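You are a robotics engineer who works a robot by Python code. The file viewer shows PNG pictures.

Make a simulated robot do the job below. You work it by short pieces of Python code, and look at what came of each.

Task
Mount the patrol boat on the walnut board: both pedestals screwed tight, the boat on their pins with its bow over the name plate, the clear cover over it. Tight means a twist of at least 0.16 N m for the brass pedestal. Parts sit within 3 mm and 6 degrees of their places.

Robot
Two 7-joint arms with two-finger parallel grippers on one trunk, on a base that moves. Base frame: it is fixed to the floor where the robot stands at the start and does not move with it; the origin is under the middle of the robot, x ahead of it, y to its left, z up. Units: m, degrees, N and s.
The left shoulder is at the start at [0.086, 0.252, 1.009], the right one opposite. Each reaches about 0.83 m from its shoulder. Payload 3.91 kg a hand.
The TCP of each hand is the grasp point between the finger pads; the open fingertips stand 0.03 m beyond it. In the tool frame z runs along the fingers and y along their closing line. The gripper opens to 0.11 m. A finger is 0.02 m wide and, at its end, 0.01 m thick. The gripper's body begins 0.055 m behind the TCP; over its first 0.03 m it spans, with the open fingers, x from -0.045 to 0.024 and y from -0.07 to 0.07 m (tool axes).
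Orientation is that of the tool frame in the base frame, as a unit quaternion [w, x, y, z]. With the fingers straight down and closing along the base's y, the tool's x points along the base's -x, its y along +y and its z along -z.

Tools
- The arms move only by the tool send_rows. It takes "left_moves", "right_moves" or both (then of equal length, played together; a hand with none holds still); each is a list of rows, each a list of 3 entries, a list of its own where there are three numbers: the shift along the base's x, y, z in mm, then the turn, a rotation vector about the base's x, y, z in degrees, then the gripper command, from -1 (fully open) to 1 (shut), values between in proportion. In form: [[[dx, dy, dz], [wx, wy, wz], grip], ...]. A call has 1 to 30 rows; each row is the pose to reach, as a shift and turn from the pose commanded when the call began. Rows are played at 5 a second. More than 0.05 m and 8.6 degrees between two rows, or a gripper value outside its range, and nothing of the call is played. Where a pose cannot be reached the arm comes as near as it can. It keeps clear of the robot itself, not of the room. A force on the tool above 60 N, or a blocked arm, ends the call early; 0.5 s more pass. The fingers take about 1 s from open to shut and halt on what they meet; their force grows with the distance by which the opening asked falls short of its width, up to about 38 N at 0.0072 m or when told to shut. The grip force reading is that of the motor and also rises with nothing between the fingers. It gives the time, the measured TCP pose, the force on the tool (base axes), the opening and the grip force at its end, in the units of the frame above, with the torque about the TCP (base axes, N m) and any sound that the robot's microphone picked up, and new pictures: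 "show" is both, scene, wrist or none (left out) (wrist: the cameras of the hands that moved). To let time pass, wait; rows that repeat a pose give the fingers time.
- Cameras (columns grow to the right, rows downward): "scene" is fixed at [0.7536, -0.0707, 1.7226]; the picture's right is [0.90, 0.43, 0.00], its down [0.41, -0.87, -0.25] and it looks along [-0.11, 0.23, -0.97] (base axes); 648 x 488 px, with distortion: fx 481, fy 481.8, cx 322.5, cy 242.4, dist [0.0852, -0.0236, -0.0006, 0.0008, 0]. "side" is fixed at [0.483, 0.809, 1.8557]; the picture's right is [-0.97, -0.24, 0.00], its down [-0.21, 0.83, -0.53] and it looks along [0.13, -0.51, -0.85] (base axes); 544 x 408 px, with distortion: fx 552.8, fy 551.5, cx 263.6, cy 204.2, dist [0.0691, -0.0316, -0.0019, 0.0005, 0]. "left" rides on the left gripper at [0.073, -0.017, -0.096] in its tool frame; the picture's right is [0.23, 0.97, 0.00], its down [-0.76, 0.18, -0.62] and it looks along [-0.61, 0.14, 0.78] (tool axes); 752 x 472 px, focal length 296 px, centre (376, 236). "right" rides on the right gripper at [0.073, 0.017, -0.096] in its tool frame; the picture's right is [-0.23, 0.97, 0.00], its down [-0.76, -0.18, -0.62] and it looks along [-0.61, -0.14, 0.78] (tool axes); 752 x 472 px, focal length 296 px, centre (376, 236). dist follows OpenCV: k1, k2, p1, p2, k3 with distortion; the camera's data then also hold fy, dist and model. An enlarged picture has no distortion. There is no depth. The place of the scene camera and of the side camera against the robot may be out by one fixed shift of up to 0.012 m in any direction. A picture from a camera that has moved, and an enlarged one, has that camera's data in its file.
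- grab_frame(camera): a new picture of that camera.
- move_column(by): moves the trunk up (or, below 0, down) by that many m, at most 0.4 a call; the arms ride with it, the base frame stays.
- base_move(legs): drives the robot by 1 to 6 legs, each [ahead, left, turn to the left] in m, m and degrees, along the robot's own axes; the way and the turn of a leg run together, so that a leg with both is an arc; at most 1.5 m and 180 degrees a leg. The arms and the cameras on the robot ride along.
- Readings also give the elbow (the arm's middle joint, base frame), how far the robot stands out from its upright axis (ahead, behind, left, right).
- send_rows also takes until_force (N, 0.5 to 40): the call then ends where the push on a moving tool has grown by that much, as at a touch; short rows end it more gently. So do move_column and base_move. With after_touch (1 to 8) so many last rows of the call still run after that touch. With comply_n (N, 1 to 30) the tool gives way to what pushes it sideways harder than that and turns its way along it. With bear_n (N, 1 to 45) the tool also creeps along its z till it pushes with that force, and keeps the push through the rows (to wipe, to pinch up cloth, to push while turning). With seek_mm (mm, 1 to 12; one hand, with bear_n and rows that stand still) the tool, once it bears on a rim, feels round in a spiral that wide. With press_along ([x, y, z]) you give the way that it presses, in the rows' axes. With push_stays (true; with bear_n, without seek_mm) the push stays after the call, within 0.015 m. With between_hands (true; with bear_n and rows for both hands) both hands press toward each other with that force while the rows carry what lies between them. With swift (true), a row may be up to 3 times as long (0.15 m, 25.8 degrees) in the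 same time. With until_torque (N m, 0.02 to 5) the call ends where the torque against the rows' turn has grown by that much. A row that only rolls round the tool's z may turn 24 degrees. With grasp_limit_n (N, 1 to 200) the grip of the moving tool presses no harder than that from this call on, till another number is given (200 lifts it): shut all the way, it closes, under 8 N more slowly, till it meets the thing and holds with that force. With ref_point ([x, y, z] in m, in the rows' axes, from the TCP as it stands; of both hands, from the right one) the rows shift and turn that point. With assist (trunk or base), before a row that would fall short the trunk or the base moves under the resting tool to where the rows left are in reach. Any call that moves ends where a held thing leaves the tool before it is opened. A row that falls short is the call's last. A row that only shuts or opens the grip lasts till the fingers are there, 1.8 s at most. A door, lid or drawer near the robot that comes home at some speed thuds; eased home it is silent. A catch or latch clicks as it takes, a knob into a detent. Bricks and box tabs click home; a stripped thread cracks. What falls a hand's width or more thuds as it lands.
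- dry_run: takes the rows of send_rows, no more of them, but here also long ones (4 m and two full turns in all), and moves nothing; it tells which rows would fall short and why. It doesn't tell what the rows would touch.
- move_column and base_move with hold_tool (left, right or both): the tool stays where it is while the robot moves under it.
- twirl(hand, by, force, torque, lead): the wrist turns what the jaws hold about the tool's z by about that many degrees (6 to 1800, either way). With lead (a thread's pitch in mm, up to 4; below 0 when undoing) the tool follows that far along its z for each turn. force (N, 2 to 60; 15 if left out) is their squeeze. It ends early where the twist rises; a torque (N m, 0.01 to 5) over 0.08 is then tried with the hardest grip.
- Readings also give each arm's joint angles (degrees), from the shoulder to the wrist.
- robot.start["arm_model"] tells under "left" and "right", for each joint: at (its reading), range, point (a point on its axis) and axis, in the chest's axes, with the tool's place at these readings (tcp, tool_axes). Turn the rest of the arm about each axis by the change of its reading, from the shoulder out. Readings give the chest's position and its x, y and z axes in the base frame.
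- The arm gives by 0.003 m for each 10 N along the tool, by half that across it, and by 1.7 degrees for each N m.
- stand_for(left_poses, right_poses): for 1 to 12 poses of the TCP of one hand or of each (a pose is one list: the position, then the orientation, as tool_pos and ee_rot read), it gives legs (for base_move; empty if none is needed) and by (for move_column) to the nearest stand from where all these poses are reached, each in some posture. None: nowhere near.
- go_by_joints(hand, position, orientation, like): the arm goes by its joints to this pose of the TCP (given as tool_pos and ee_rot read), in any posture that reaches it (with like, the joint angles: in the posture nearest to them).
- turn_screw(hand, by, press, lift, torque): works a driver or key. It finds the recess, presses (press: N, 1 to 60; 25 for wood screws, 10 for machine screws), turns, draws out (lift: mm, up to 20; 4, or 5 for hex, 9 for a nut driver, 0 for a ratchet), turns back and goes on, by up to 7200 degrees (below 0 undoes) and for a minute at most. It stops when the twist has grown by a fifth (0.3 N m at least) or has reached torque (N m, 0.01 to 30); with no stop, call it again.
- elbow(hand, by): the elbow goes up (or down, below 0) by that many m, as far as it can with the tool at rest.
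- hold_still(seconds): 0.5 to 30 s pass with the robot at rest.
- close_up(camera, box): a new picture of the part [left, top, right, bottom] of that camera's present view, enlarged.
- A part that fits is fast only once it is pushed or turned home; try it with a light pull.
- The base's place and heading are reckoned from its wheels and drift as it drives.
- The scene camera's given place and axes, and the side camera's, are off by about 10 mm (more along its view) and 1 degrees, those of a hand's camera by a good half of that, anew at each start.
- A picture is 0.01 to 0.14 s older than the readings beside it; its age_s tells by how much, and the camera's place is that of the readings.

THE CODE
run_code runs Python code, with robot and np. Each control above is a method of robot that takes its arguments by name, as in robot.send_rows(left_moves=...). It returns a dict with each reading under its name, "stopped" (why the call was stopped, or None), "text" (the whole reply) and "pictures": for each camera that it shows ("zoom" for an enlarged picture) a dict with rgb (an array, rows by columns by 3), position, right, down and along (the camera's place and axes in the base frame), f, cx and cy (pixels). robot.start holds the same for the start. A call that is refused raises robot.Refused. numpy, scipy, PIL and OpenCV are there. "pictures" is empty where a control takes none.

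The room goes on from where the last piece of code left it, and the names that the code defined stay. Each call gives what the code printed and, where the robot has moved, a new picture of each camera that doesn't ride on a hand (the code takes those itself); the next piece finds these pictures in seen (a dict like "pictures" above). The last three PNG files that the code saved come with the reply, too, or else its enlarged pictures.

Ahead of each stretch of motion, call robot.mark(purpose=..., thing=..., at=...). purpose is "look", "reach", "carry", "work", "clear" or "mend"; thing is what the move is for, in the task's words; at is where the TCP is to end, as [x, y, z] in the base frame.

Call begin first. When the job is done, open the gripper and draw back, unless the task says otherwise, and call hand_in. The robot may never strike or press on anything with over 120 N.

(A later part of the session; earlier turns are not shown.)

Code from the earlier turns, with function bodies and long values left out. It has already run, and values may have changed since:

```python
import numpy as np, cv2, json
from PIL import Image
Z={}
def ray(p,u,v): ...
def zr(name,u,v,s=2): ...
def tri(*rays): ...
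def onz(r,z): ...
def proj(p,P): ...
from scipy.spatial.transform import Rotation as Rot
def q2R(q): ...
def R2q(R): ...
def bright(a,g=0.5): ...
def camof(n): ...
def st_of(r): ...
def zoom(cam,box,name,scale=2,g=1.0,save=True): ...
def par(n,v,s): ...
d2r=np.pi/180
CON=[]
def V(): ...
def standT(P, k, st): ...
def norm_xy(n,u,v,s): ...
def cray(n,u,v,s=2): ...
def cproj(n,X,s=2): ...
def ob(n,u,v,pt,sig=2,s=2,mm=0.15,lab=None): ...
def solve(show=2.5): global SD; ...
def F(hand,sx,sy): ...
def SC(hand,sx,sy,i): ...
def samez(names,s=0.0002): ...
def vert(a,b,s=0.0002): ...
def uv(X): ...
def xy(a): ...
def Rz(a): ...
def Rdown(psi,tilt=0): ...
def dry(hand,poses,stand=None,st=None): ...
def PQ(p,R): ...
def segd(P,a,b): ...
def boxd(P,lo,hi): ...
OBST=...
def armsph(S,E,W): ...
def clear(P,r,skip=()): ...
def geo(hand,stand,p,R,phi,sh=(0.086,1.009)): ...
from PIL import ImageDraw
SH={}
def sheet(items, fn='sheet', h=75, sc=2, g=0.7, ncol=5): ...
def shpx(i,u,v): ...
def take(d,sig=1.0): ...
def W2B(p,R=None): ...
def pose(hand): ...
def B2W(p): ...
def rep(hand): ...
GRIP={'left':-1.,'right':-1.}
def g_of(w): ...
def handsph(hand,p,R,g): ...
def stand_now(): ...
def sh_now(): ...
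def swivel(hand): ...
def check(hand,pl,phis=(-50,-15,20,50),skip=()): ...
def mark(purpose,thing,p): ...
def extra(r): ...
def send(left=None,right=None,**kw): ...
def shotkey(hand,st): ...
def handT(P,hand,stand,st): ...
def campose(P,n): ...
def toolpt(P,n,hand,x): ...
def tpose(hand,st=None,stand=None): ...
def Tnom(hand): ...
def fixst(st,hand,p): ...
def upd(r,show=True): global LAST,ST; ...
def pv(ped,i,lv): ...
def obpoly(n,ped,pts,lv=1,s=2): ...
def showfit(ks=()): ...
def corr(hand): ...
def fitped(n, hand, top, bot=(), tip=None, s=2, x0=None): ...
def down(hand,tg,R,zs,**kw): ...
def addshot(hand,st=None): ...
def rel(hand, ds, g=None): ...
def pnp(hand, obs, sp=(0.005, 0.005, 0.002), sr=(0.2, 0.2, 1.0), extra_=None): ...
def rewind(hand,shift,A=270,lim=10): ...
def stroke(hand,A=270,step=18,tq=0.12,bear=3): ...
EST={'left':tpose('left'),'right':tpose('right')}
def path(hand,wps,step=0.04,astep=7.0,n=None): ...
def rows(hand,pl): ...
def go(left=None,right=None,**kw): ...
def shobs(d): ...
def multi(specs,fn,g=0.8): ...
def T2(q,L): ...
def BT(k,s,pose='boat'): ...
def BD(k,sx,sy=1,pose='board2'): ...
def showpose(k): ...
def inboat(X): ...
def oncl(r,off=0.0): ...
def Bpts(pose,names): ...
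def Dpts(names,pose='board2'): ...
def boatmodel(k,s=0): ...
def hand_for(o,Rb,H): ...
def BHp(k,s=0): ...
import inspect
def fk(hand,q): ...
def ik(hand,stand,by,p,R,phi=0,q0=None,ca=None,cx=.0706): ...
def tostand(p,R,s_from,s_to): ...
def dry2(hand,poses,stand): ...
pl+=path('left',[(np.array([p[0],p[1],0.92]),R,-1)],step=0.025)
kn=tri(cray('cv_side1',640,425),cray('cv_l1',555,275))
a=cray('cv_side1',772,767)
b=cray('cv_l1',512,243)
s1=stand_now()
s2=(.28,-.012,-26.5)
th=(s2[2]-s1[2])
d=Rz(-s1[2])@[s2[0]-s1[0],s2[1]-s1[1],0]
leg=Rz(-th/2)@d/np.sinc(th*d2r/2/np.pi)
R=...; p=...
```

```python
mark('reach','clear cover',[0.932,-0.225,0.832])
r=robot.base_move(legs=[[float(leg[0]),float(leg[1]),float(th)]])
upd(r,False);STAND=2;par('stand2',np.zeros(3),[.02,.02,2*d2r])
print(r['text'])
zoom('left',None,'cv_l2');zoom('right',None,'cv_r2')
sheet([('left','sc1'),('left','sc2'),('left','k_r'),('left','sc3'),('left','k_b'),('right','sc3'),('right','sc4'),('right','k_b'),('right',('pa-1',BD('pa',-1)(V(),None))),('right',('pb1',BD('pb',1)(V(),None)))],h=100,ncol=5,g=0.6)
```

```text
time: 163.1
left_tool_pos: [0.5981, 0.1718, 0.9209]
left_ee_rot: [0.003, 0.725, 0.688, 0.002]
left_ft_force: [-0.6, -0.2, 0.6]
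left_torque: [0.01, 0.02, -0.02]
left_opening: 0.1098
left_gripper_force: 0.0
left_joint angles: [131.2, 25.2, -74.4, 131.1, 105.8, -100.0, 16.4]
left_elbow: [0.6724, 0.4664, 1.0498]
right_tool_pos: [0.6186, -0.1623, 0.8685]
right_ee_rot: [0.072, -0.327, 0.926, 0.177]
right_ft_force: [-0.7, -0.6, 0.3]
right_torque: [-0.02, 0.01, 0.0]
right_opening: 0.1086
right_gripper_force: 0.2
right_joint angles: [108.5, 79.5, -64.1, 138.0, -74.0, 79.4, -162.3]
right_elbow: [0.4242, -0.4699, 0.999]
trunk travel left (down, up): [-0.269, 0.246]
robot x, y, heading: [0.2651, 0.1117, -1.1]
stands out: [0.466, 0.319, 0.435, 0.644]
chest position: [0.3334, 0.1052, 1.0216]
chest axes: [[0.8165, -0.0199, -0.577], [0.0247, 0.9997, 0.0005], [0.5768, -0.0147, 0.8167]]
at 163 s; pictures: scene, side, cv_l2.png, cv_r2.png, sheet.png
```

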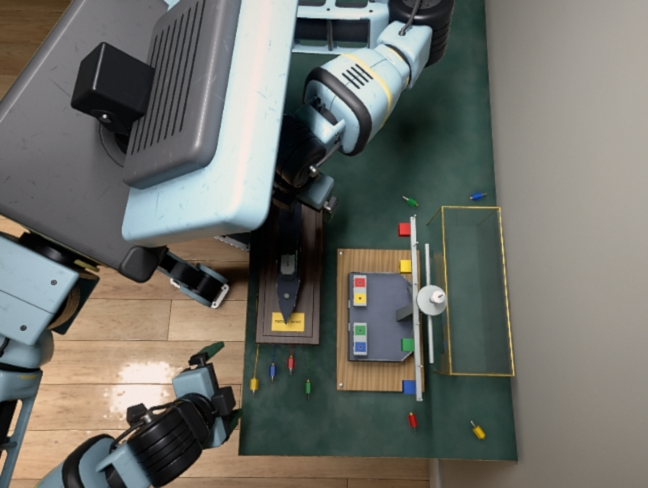

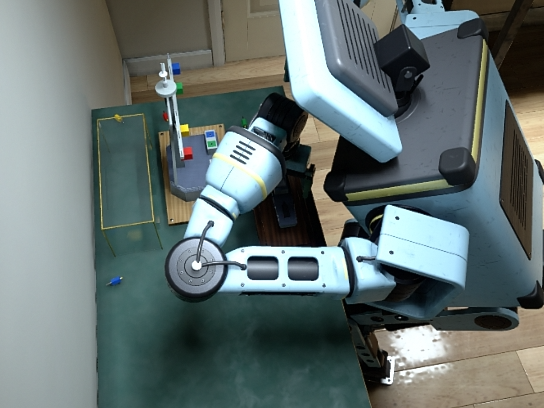

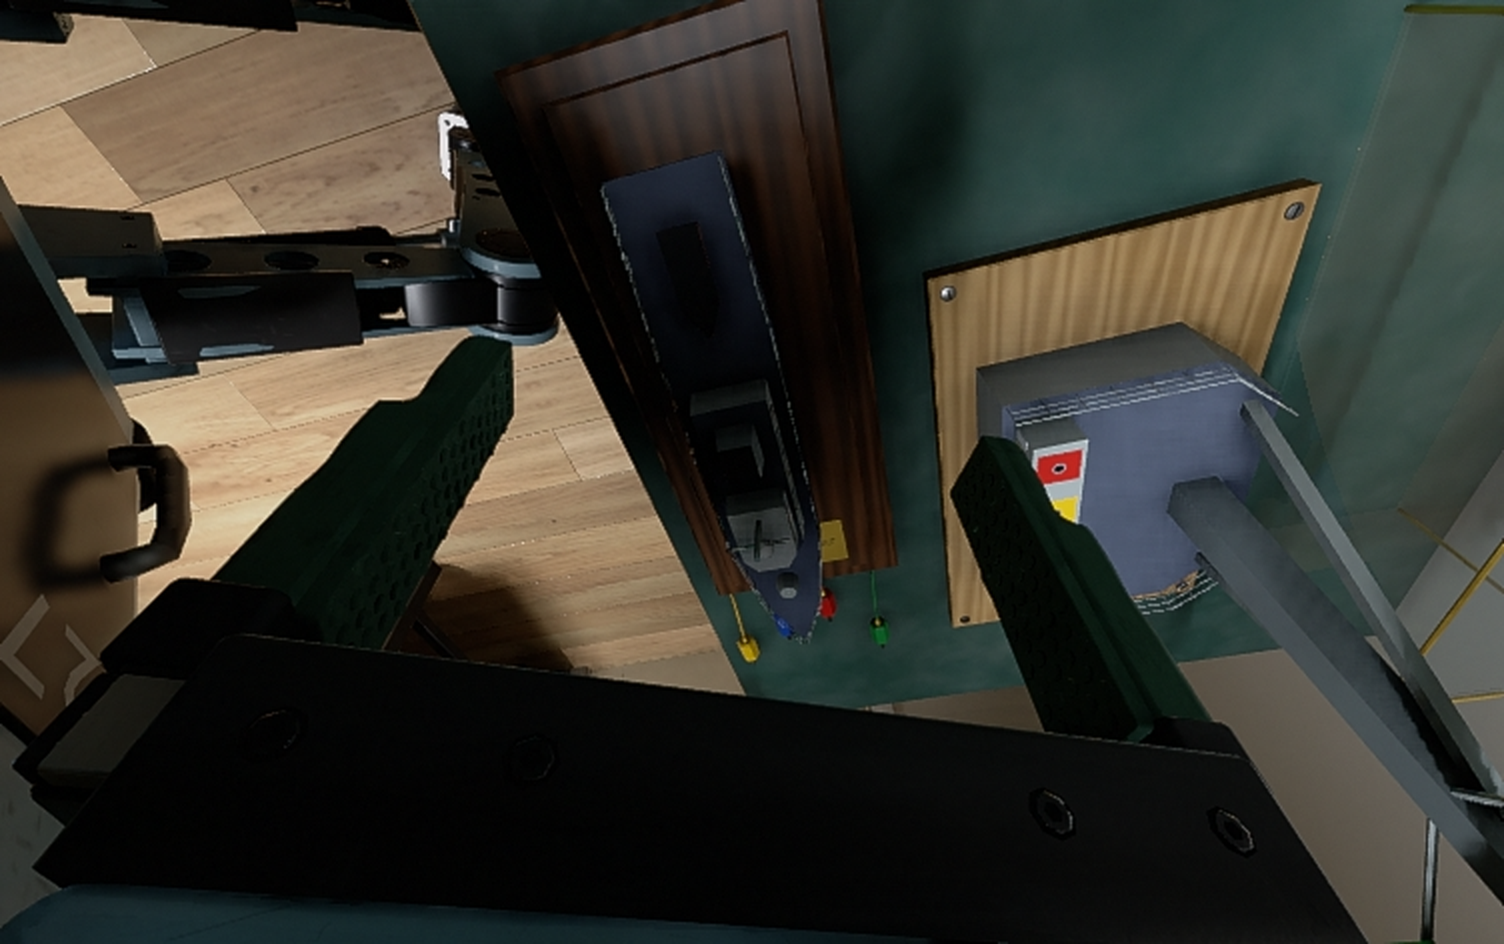

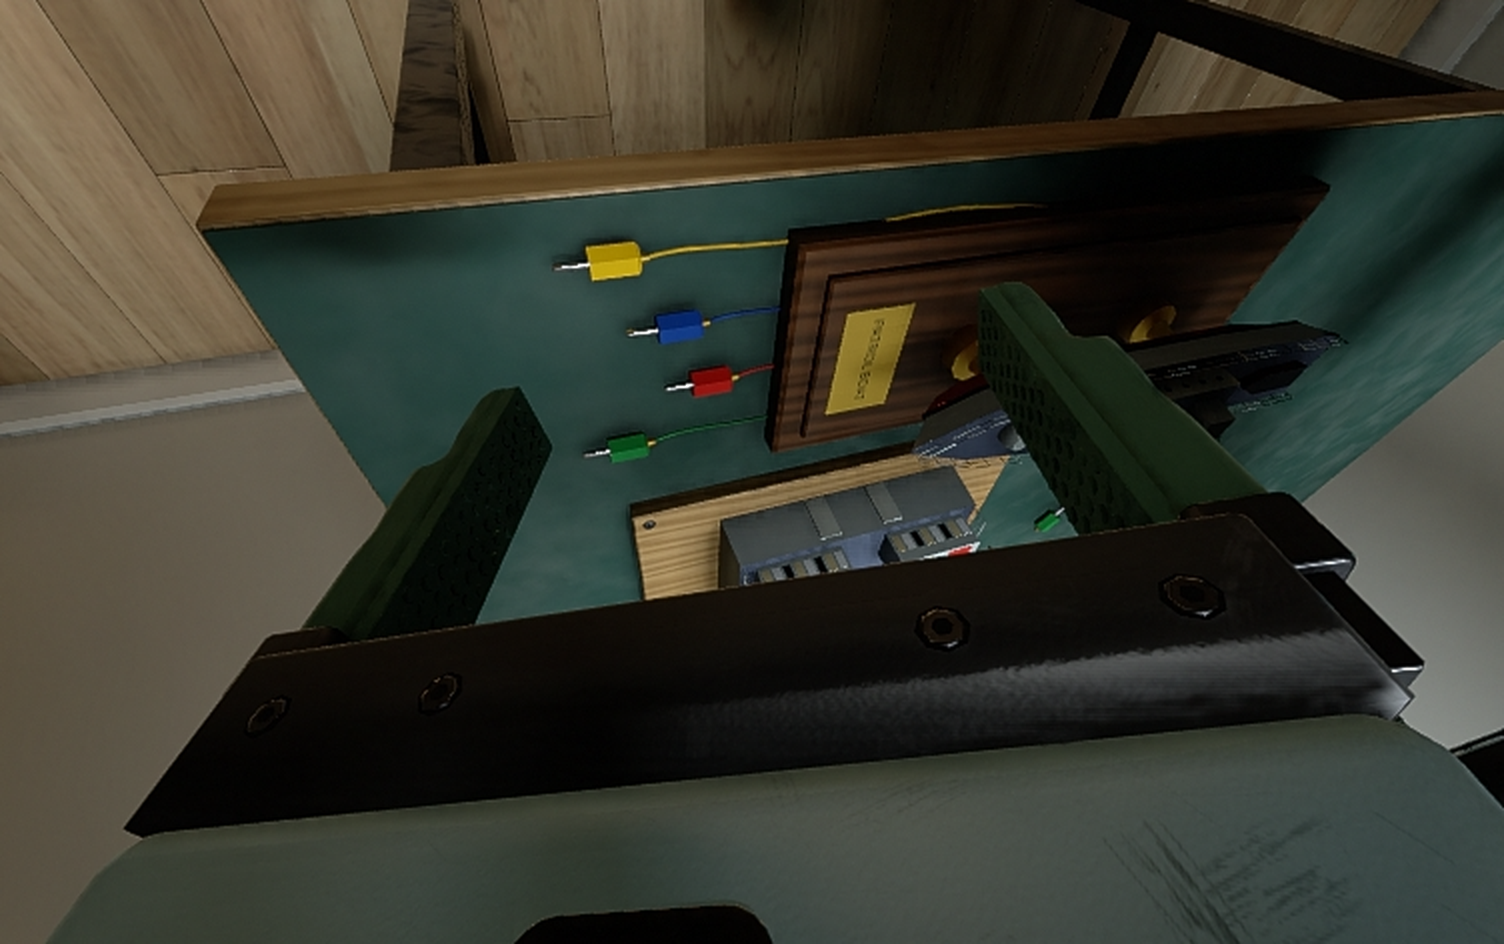

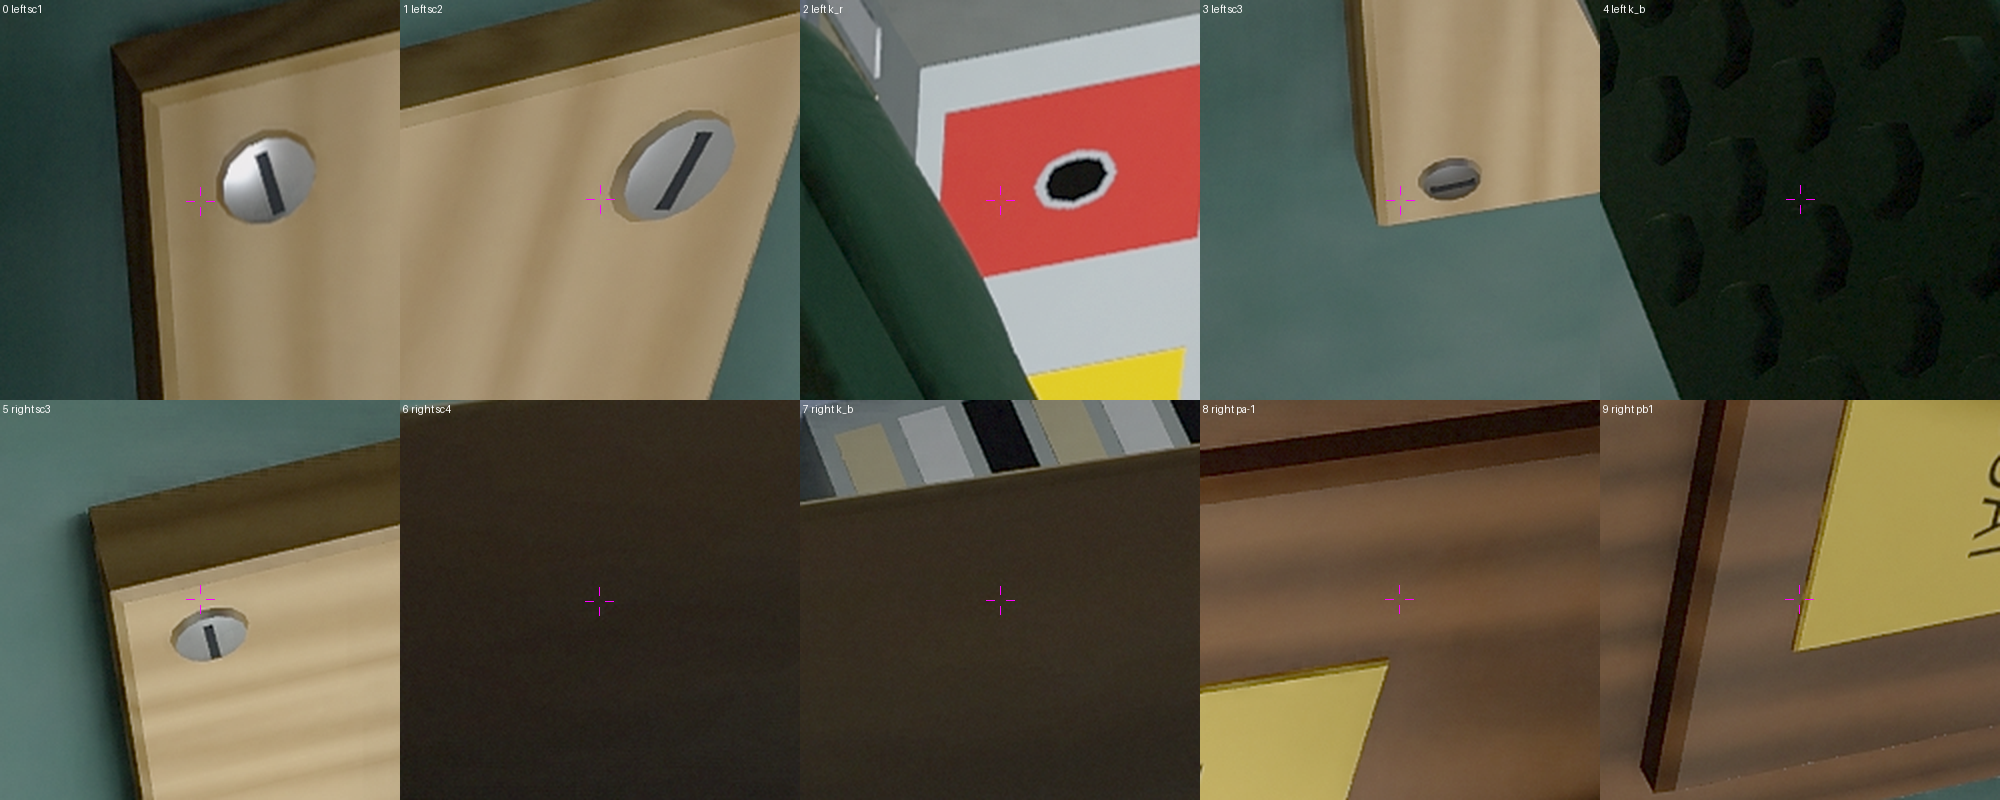

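```python
addshot('left');addshot('right')
take({0:(270,183),1:(683,170),2:(1075,179),3:(1452,186),5:(212,641)})
ob(*shpx(8,1389,665),BD('pa',-1),sig=1.0,s=1,lab='pa');ob(*shpx(9,1797,651),BD('pb',1),sig=1.0,s=1,lab='pb')
solve(2.5);print(V()['stand2'],stand_now());showpose('board2')
BP=lambda k,sx,sy=1:('%s%+d%+d'%(k,sx,sy),BD(k,sx,sy)(V(),None))
its=[('left',('it',1,1)),('left',('it',-1,1)),('left',('pa',1,1)),('left',('it',1,-1)),('left',('bt',-1,1)),('right',('it',-1,-1)),('right',('it',1,-1)),('right',('pb',-1,1)),('right',('pa',1,1)),('right',('it',-1,1))]
sheet([(c,BP(*a)) for c,a in its],h=65,sc=3,ncol=5,g=0.5)
```

```text
rms 0.3986456347754331 cost 91.99982623073808
[-0.0049 -0.0009 -0.0031] (np.float64(0.2827793514405658), np.float64(-0.004627649823539964), -25.1)
board2 [ 0.592  -0.1669] yaw -0.5302793308869722 [0.0008 0.0009 0.0022]
at 163 s; pictures: sheet.png
```

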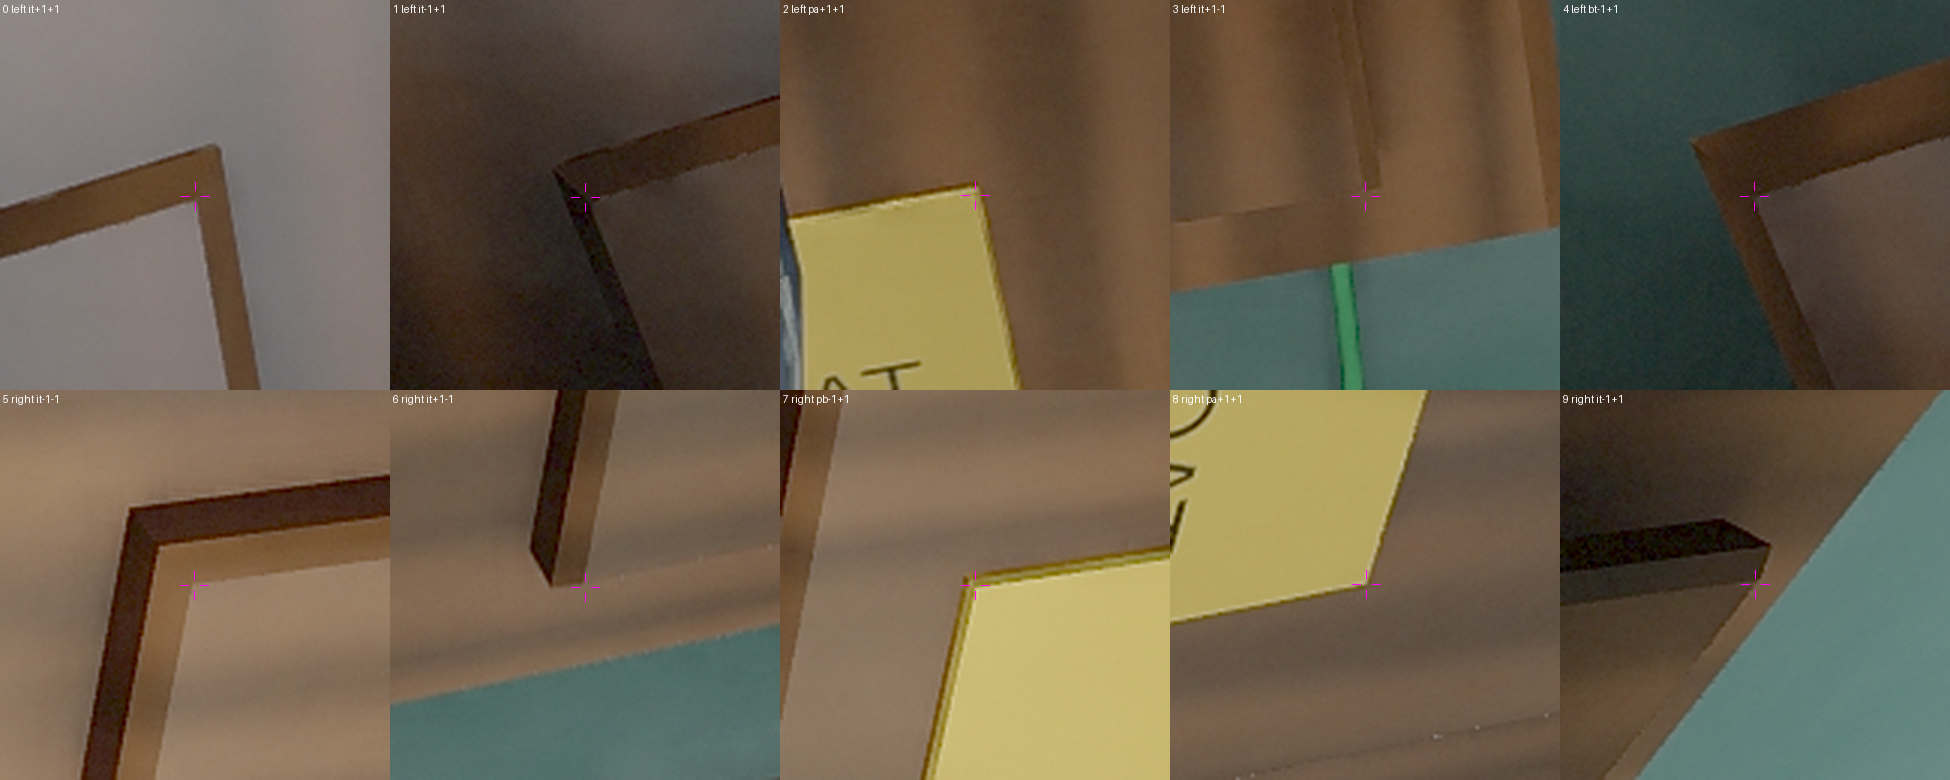

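```python
for i,px in{0:(197,198),1:(589,200),4:(1756,196),5:(194,585),6:(583,584),7:(975,587),8:(1365,583),9:(1759,581)}.items():
    ob(*shpx(i,*px),BD(*its[i][1]),sig=1.0,s=1,lab=SH[i][1])
solve(2.5)
for h in('left','right'): EST[h]=tpose(h)
C4=np.array([uv(V()[k]) for k in('c1','c2','c3','c4')]);cC=C4.mean(0);ax=(C4[0]+C4[1]-C4[2]-C4[3]);yC=np.arctan2(-ax[0],ax[1])/d2r;print(cC,yC,EST['left'][0])
Rc=Rz(yC)@Rdown(90,20)
hov=np.array([cC[0],cC[1]+.0025,0.891])
pl=path('left',[(np.array([.76,-.05,.915]),Rdown(82,14),-1),(np.array([.885,-.075,.91]),Rc,-1),(np.array([.929,-.16,.90]),Rc,-1),(hov,Rc,-1)],step=.04)
check('left',pl,phis=(-25,-7,15))
```

```text
rms 0.3965688869536406 cost 92.72148955144522
[ 0.9317 -0.2246  0.8469] 0.2869600975175466 [ 0.6112 -0.0862  0.9202]
[ 0.6241 -0.0802  0.9198] (0.076, 'boat') [(0.119, 'yard'), (0.135, 'yard'), (0.152, 'boxes')]
[ 0.6499 -0.0698  0.9189] (0.071, 'boxes') [(0.124, 'yard'), (0.141, 'yard'), (0.141, 'boxes')]
[ 0.6887 -0.0583  0.9176] (0.06, 'yard') [(0.13, 'yard'), (0.13, 'yard'), (0.13, 'yard')]
[ 0.7276 -0.0517  0.9162] (0.061, 'yard') [(0.121, 'yard'), (0.121, 'yard'), (0.121, 'yard')]
[ 0.7667 -0.0501  0.9148] (0.056, 'yard') [(0.116, 'yard'), (0.116, 'yard'), (0.116, 'yard')]
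[ 0.8096 -0.054   0.9134] (0.041, 'cover') [(0.115, 'yard'), (0.115, 'yard'), (0.115, 'yard')]
[ 0.8518 -0.0627  0.912 ] (0.037, 'cover') [(0.119, 'yard'), (0.119, 'yard'), (0.119, 'yard')]
[ 0.8844 -0.0747  0.9101] (0.034, 'cover') [(0.088, 'wall'), (0.088, 'wall'), (0.088, 'wall')]
[ 0.9086 -0.1014  0.9067] (0.031, 'cover') [(0.064, 'wall'), (0.064, 'wall'), (0.064, 'wall')]
[ 0.926  -0.1428  0.9021] (0.023, 'wall') [(0.046, 'wall'), (0.046, 'wall'), (0.046, 'wall')]
[ 0.9305 -0.1818  0.897 ] (0.019, 'wall') [(0.042, 'wall'), (0.042, 'wall'), (0.042, 'wall')]
[ 0.9316 -0.2084  0.8931] (0.017, 'wall') [(0.041, 'wall'), (0.041, 'wall'), (0.041, 'wall')]
[ 0.9317 -0.2221  0.891 ] (0.016, 'cover') [(0.041, 'wall'), (0.041, 'wall'), (0.041, 'wall')]
every row is in reach
at 163 s; pictures: scene, side
```

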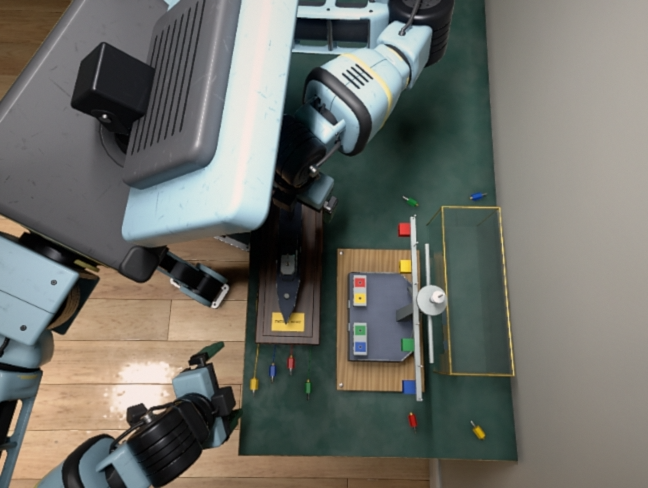

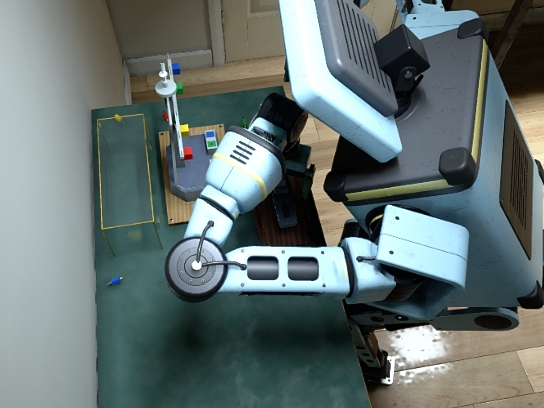

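```python
mark('reach','clear cover',[hov[0],hov[1],0.832])
pl=path('left',[(np.array([.76,-.05,.915]),Rdown(82,14),-1),(np.array([.885,-.075,.91]),Rc,-1),(np.array([.928,-.16,.90]),Rc,-1),(hov,Rc,-1)],step=.033)
r=go(left=pl);print(swivel('left'))
zoom('left',None,'cv_l3')
sheet([('left',k) for k in('c3','c4','c3b','c4b','sc4','sc3','k_b','k_r')],h=80,sc=3,ncol=4,g=0.7)
```

```text
>> left joints allow a turn about the tool's z of: [150.0, -190.0]
left tcp [ 0.9307 -0.22    0.8919] psi 90.37 z [ 0.0038 -0.3408 -0.9401] F [ 0.3654 -0.1627  0.2   ] T [-0.0538  0.0021 -0.01  ] open 0.1098 0.0 
   q [122.8, 18.5, -73.0, 63.2, 87.4, -84.7, -20.3] elbow [0.795  0.1133 1.0027] chest [ 0.3438 -0.0378  1.0203] t 166.7
(np.float64(-15.745273780125448), (0.042, 'wall'))
out left k_r
at 167 s; pictures: scene, side, cv_l3.png, sheet.png
```

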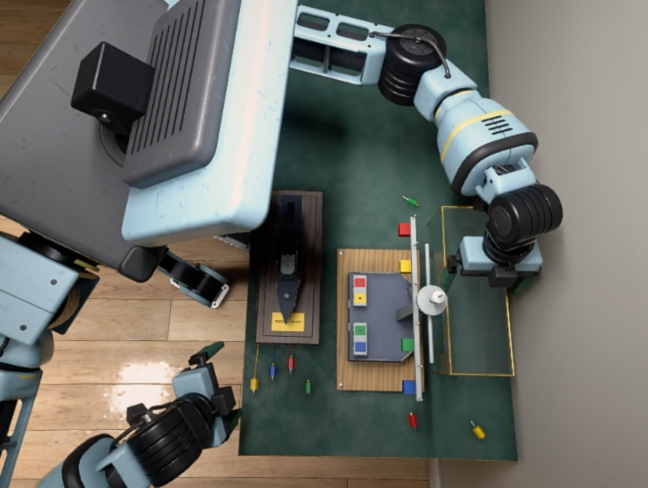

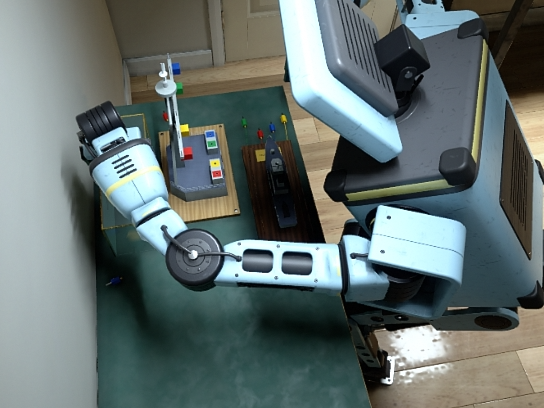

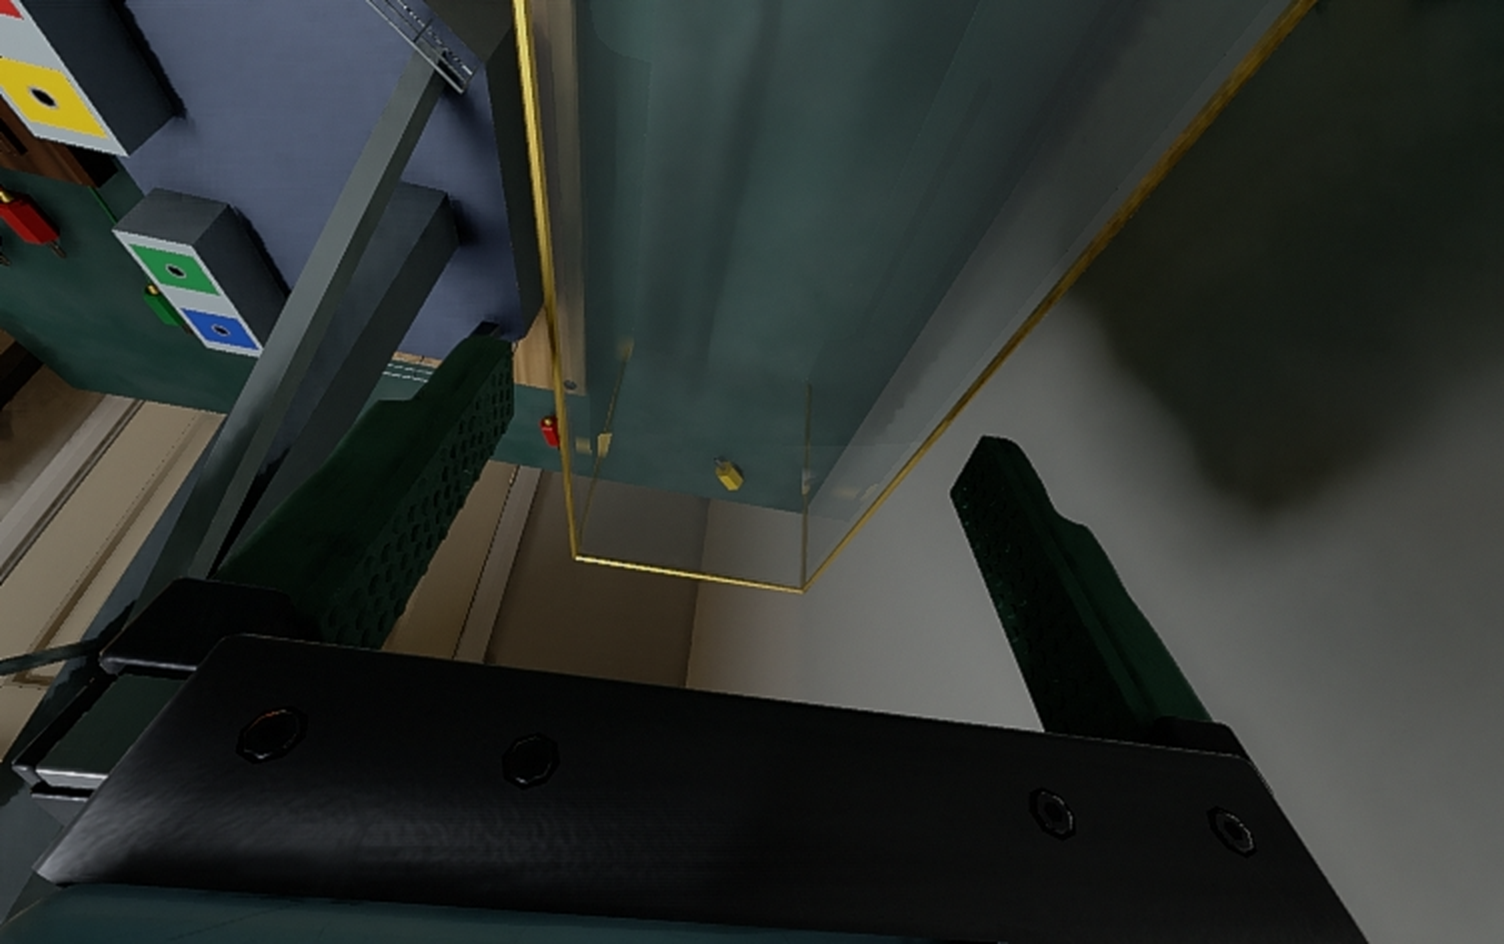

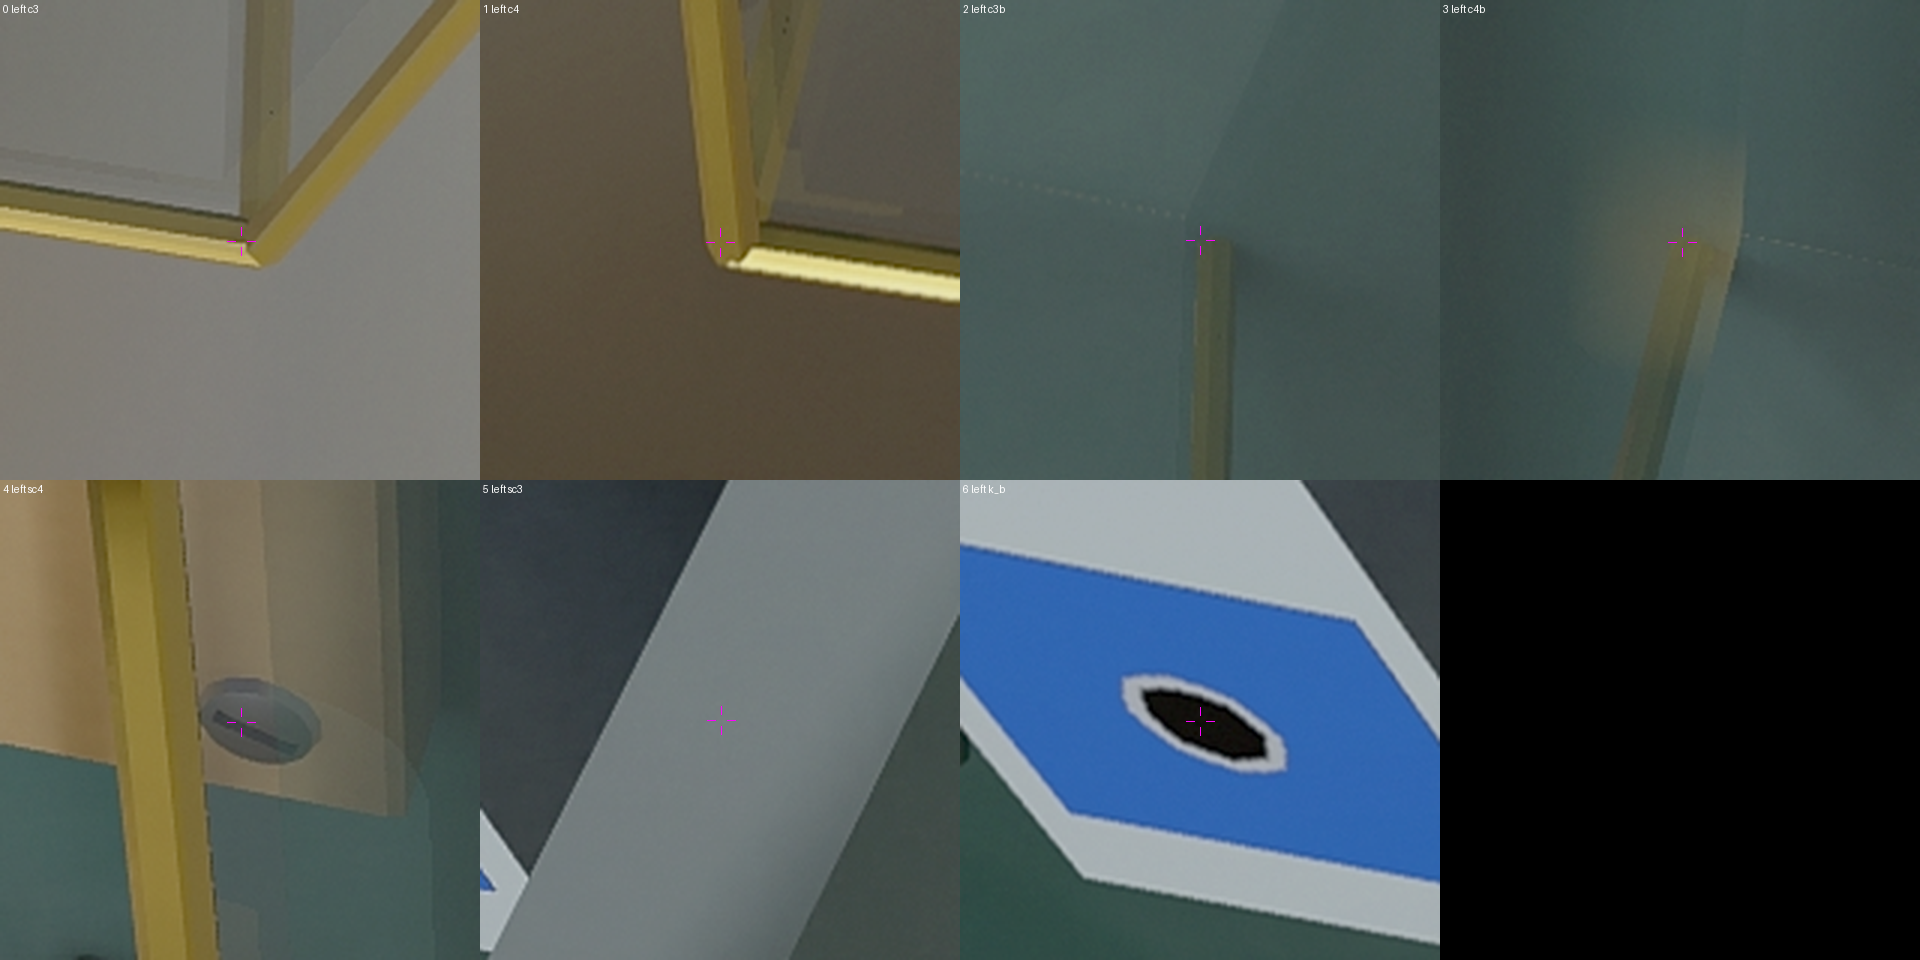

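```python
addshot('left')
take({0:(264,244),1:(733,245),2:(1215,247),3:(1697,249),4:(256,733),6:(1204,724)})
def CE(a,b,t): return lambda P,n: P[a]+(P[b]-P[a])*(P[t][0] if isinstance(t,str) else t)
its=[('c1','c4',.40),('c2','c3',.40),('c1','c4',.53),('c2','c3',.53)]
p,R=tpose('left')
sheet([('left',('e%d'%i,CE(*a)(V(),None))) for i,a in enumerate(its)]+[('left',('f%+d%+d'%(sx,sy),F('left',sx,sy)(V(),'cv_l3'))) for sx in(1,-1) for sy in(-1,1)],h=80,sc=3,ncol=4,g=0.6)
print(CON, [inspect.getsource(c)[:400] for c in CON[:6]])
```

```text
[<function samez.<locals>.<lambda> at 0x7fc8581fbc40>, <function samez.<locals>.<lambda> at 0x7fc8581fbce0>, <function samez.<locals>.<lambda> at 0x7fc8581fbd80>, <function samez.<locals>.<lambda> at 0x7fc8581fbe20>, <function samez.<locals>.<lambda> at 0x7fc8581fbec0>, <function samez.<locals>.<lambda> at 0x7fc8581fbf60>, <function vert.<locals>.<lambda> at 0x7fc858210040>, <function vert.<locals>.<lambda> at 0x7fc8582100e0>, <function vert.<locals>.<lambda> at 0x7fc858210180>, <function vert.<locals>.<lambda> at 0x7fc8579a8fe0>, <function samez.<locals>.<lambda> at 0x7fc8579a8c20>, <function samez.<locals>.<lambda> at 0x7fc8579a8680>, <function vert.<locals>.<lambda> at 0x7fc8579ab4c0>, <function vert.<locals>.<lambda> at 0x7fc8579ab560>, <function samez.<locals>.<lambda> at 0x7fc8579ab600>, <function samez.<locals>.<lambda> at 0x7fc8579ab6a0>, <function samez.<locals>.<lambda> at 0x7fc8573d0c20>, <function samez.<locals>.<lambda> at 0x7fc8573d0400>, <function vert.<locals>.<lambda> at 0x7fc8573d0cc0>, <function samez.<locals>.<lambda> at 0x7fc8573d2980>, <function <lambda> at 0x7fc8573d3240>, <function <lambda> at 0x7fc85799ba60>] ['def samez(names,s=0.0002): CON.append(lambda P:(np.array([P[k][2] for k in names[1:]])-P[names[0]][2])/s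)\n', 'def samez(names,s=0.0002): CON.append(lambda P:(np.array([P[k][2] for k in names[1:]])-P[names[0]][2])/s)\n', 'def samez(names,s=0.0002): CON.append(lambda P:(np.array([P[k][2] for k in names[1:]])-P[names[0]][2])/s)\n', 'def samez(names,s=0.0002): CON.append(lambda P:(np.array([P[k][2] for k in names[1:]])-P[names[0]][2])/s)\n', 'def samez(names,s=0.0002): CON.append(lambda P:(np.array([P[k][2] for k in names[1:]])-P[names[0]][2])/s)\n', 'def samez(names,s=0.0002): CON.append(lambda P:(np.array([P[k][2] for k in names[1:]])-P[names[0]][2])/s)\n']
at 167 s; pictures: sheet.png
```

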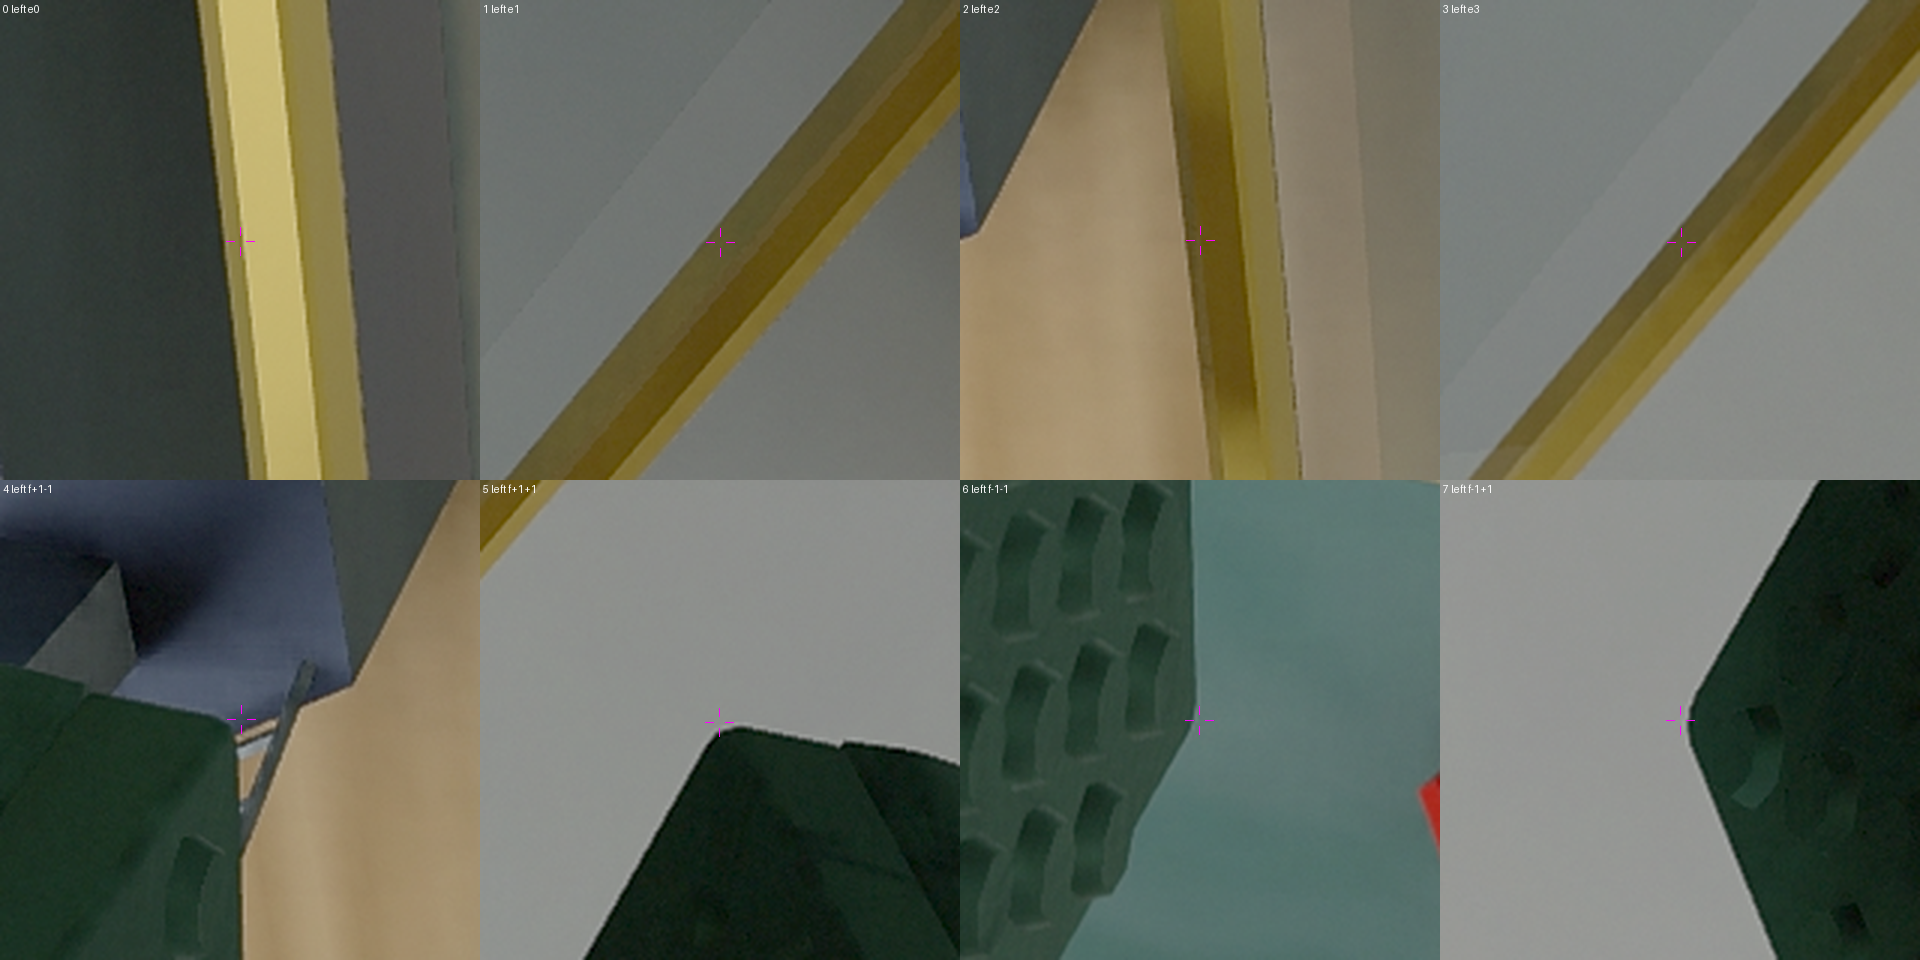

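```python
for i,x in enumerate((286.5,777.5,1234,1723.5)):
    par('tce%d'%i,its[i][2],1.0);ob(*shpx(i,x,241),CE(its[i][0],its[i][1],'tce%d'%i),sig=1,s=1,lab='cedge',mm=.08)
solve(2.5)
C4=np.array([uv(V()[k]) for k in('c1','c2','c3','c4')]);cC=C4.mean(0);ax=(C4[0]+C4[1]-C4[2]-C4[3]);yC=np.arctan2(-ax[0],ax[1])/d2r;print(C4,cC,yC)
p,R=tpose('left');print(p,R,EST['left'][0]);print(uv(V()['c3b']))
Rc=Rz(yC)@Rdown(90,20);print(Rot.from_matrix(Rc@R.T).as_rotvec()/d2r)
gr=np.array([cC[0],cC[1]+.0025,0.832])
ob_=OBST.pop('wall');print([geo('left',stand_now(),gr,Rc,ph,sh_now()) for ph in(-35,-25,-15,0)],clear(*handsph('left',gr,Rc,-1),('cover',)));OBST['wall']=ob_
```

```text
rms 0.39856234913349764 cost 95.94538141089754
[[ 0.8781 -0.0748  0.8468]
 [ 0.9842 -0.0743  0.8468]
 [ 0.9857 -0.3742  0.8467]
 [ 0.8796 -0.3747  0.8467]] [ 0.9319 -0.2245  0.8467] 0.28726279898877854
[ 0.9298 -0.2207  0.8915] [[-0.0067  1.      0.0041]
 [ 0.9406  0.0077 -0.3395]
 [-0.3395  0.0016 -0.9406]] [ 0.9317 -0.2221  0.891 ]
[ 0.9856 -0.3742  0.7194]
[-0.1522  0.0892 -0.1514]
[(np.float64(0.5783161981272524), (0.031, 'yard')), (np.float64(0.5783161981272524), (0.035, 'yard')), (np.float64(0.5783161981272524), (0.038, 'yard')), (np.float64(0.5783161981272524), (0.041, 'yard'))] (0.026, 'bridge')
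at 167 s; pictures: none, as the robot has not moved
```

```python
EST['left']=(p,R)
mark('reach','clear cover',gr)
r=down('left',gr,Rc,[.056,.052,.047,.042,.037,.032,.027,.022,.017,.012,.007,.003,0],until_force=4)
print(swivel('left'))
zoom('left',None,'cv_l4');zoom('scene',[400,200,600,390],'cv_scene4')
```

```text
>> left joints allow a turn about the tool's z of: [150.0, -190.0]
>> stopped in row 10 (left hand): the force on the tool changed by as much as was asked; the commanded pose now lies on the row's line, as far along as the tool got
STOPPED stopped in row 10 (left hand): the force on the tool changed by as much as was asked; the commanded pose now lies on the row's line, as far along as the tool got
left tcp [ 0.9343 -0.2239  0.8508] psi 89.94 z [ 0.0011 -0.3419 -0.9397] F [-0.6708 -1.0149  0.2   ] T [-0.0183  0.0081  0.04  ] open 0.1098 0.1 
   q [119.5, 18.4, -74.7, 62.4, 86.3, -80.8, -22.1] elbow [0.7899 0.1145 0.985 ] chest [ 0.3434 -0.0381  1.0208] t 169.2
(np.float64(-14.324849411501853), (0.038, 'wall'))
at 169 s; pictures: scene, side, cv_l4.png, cv_scene4.png
```

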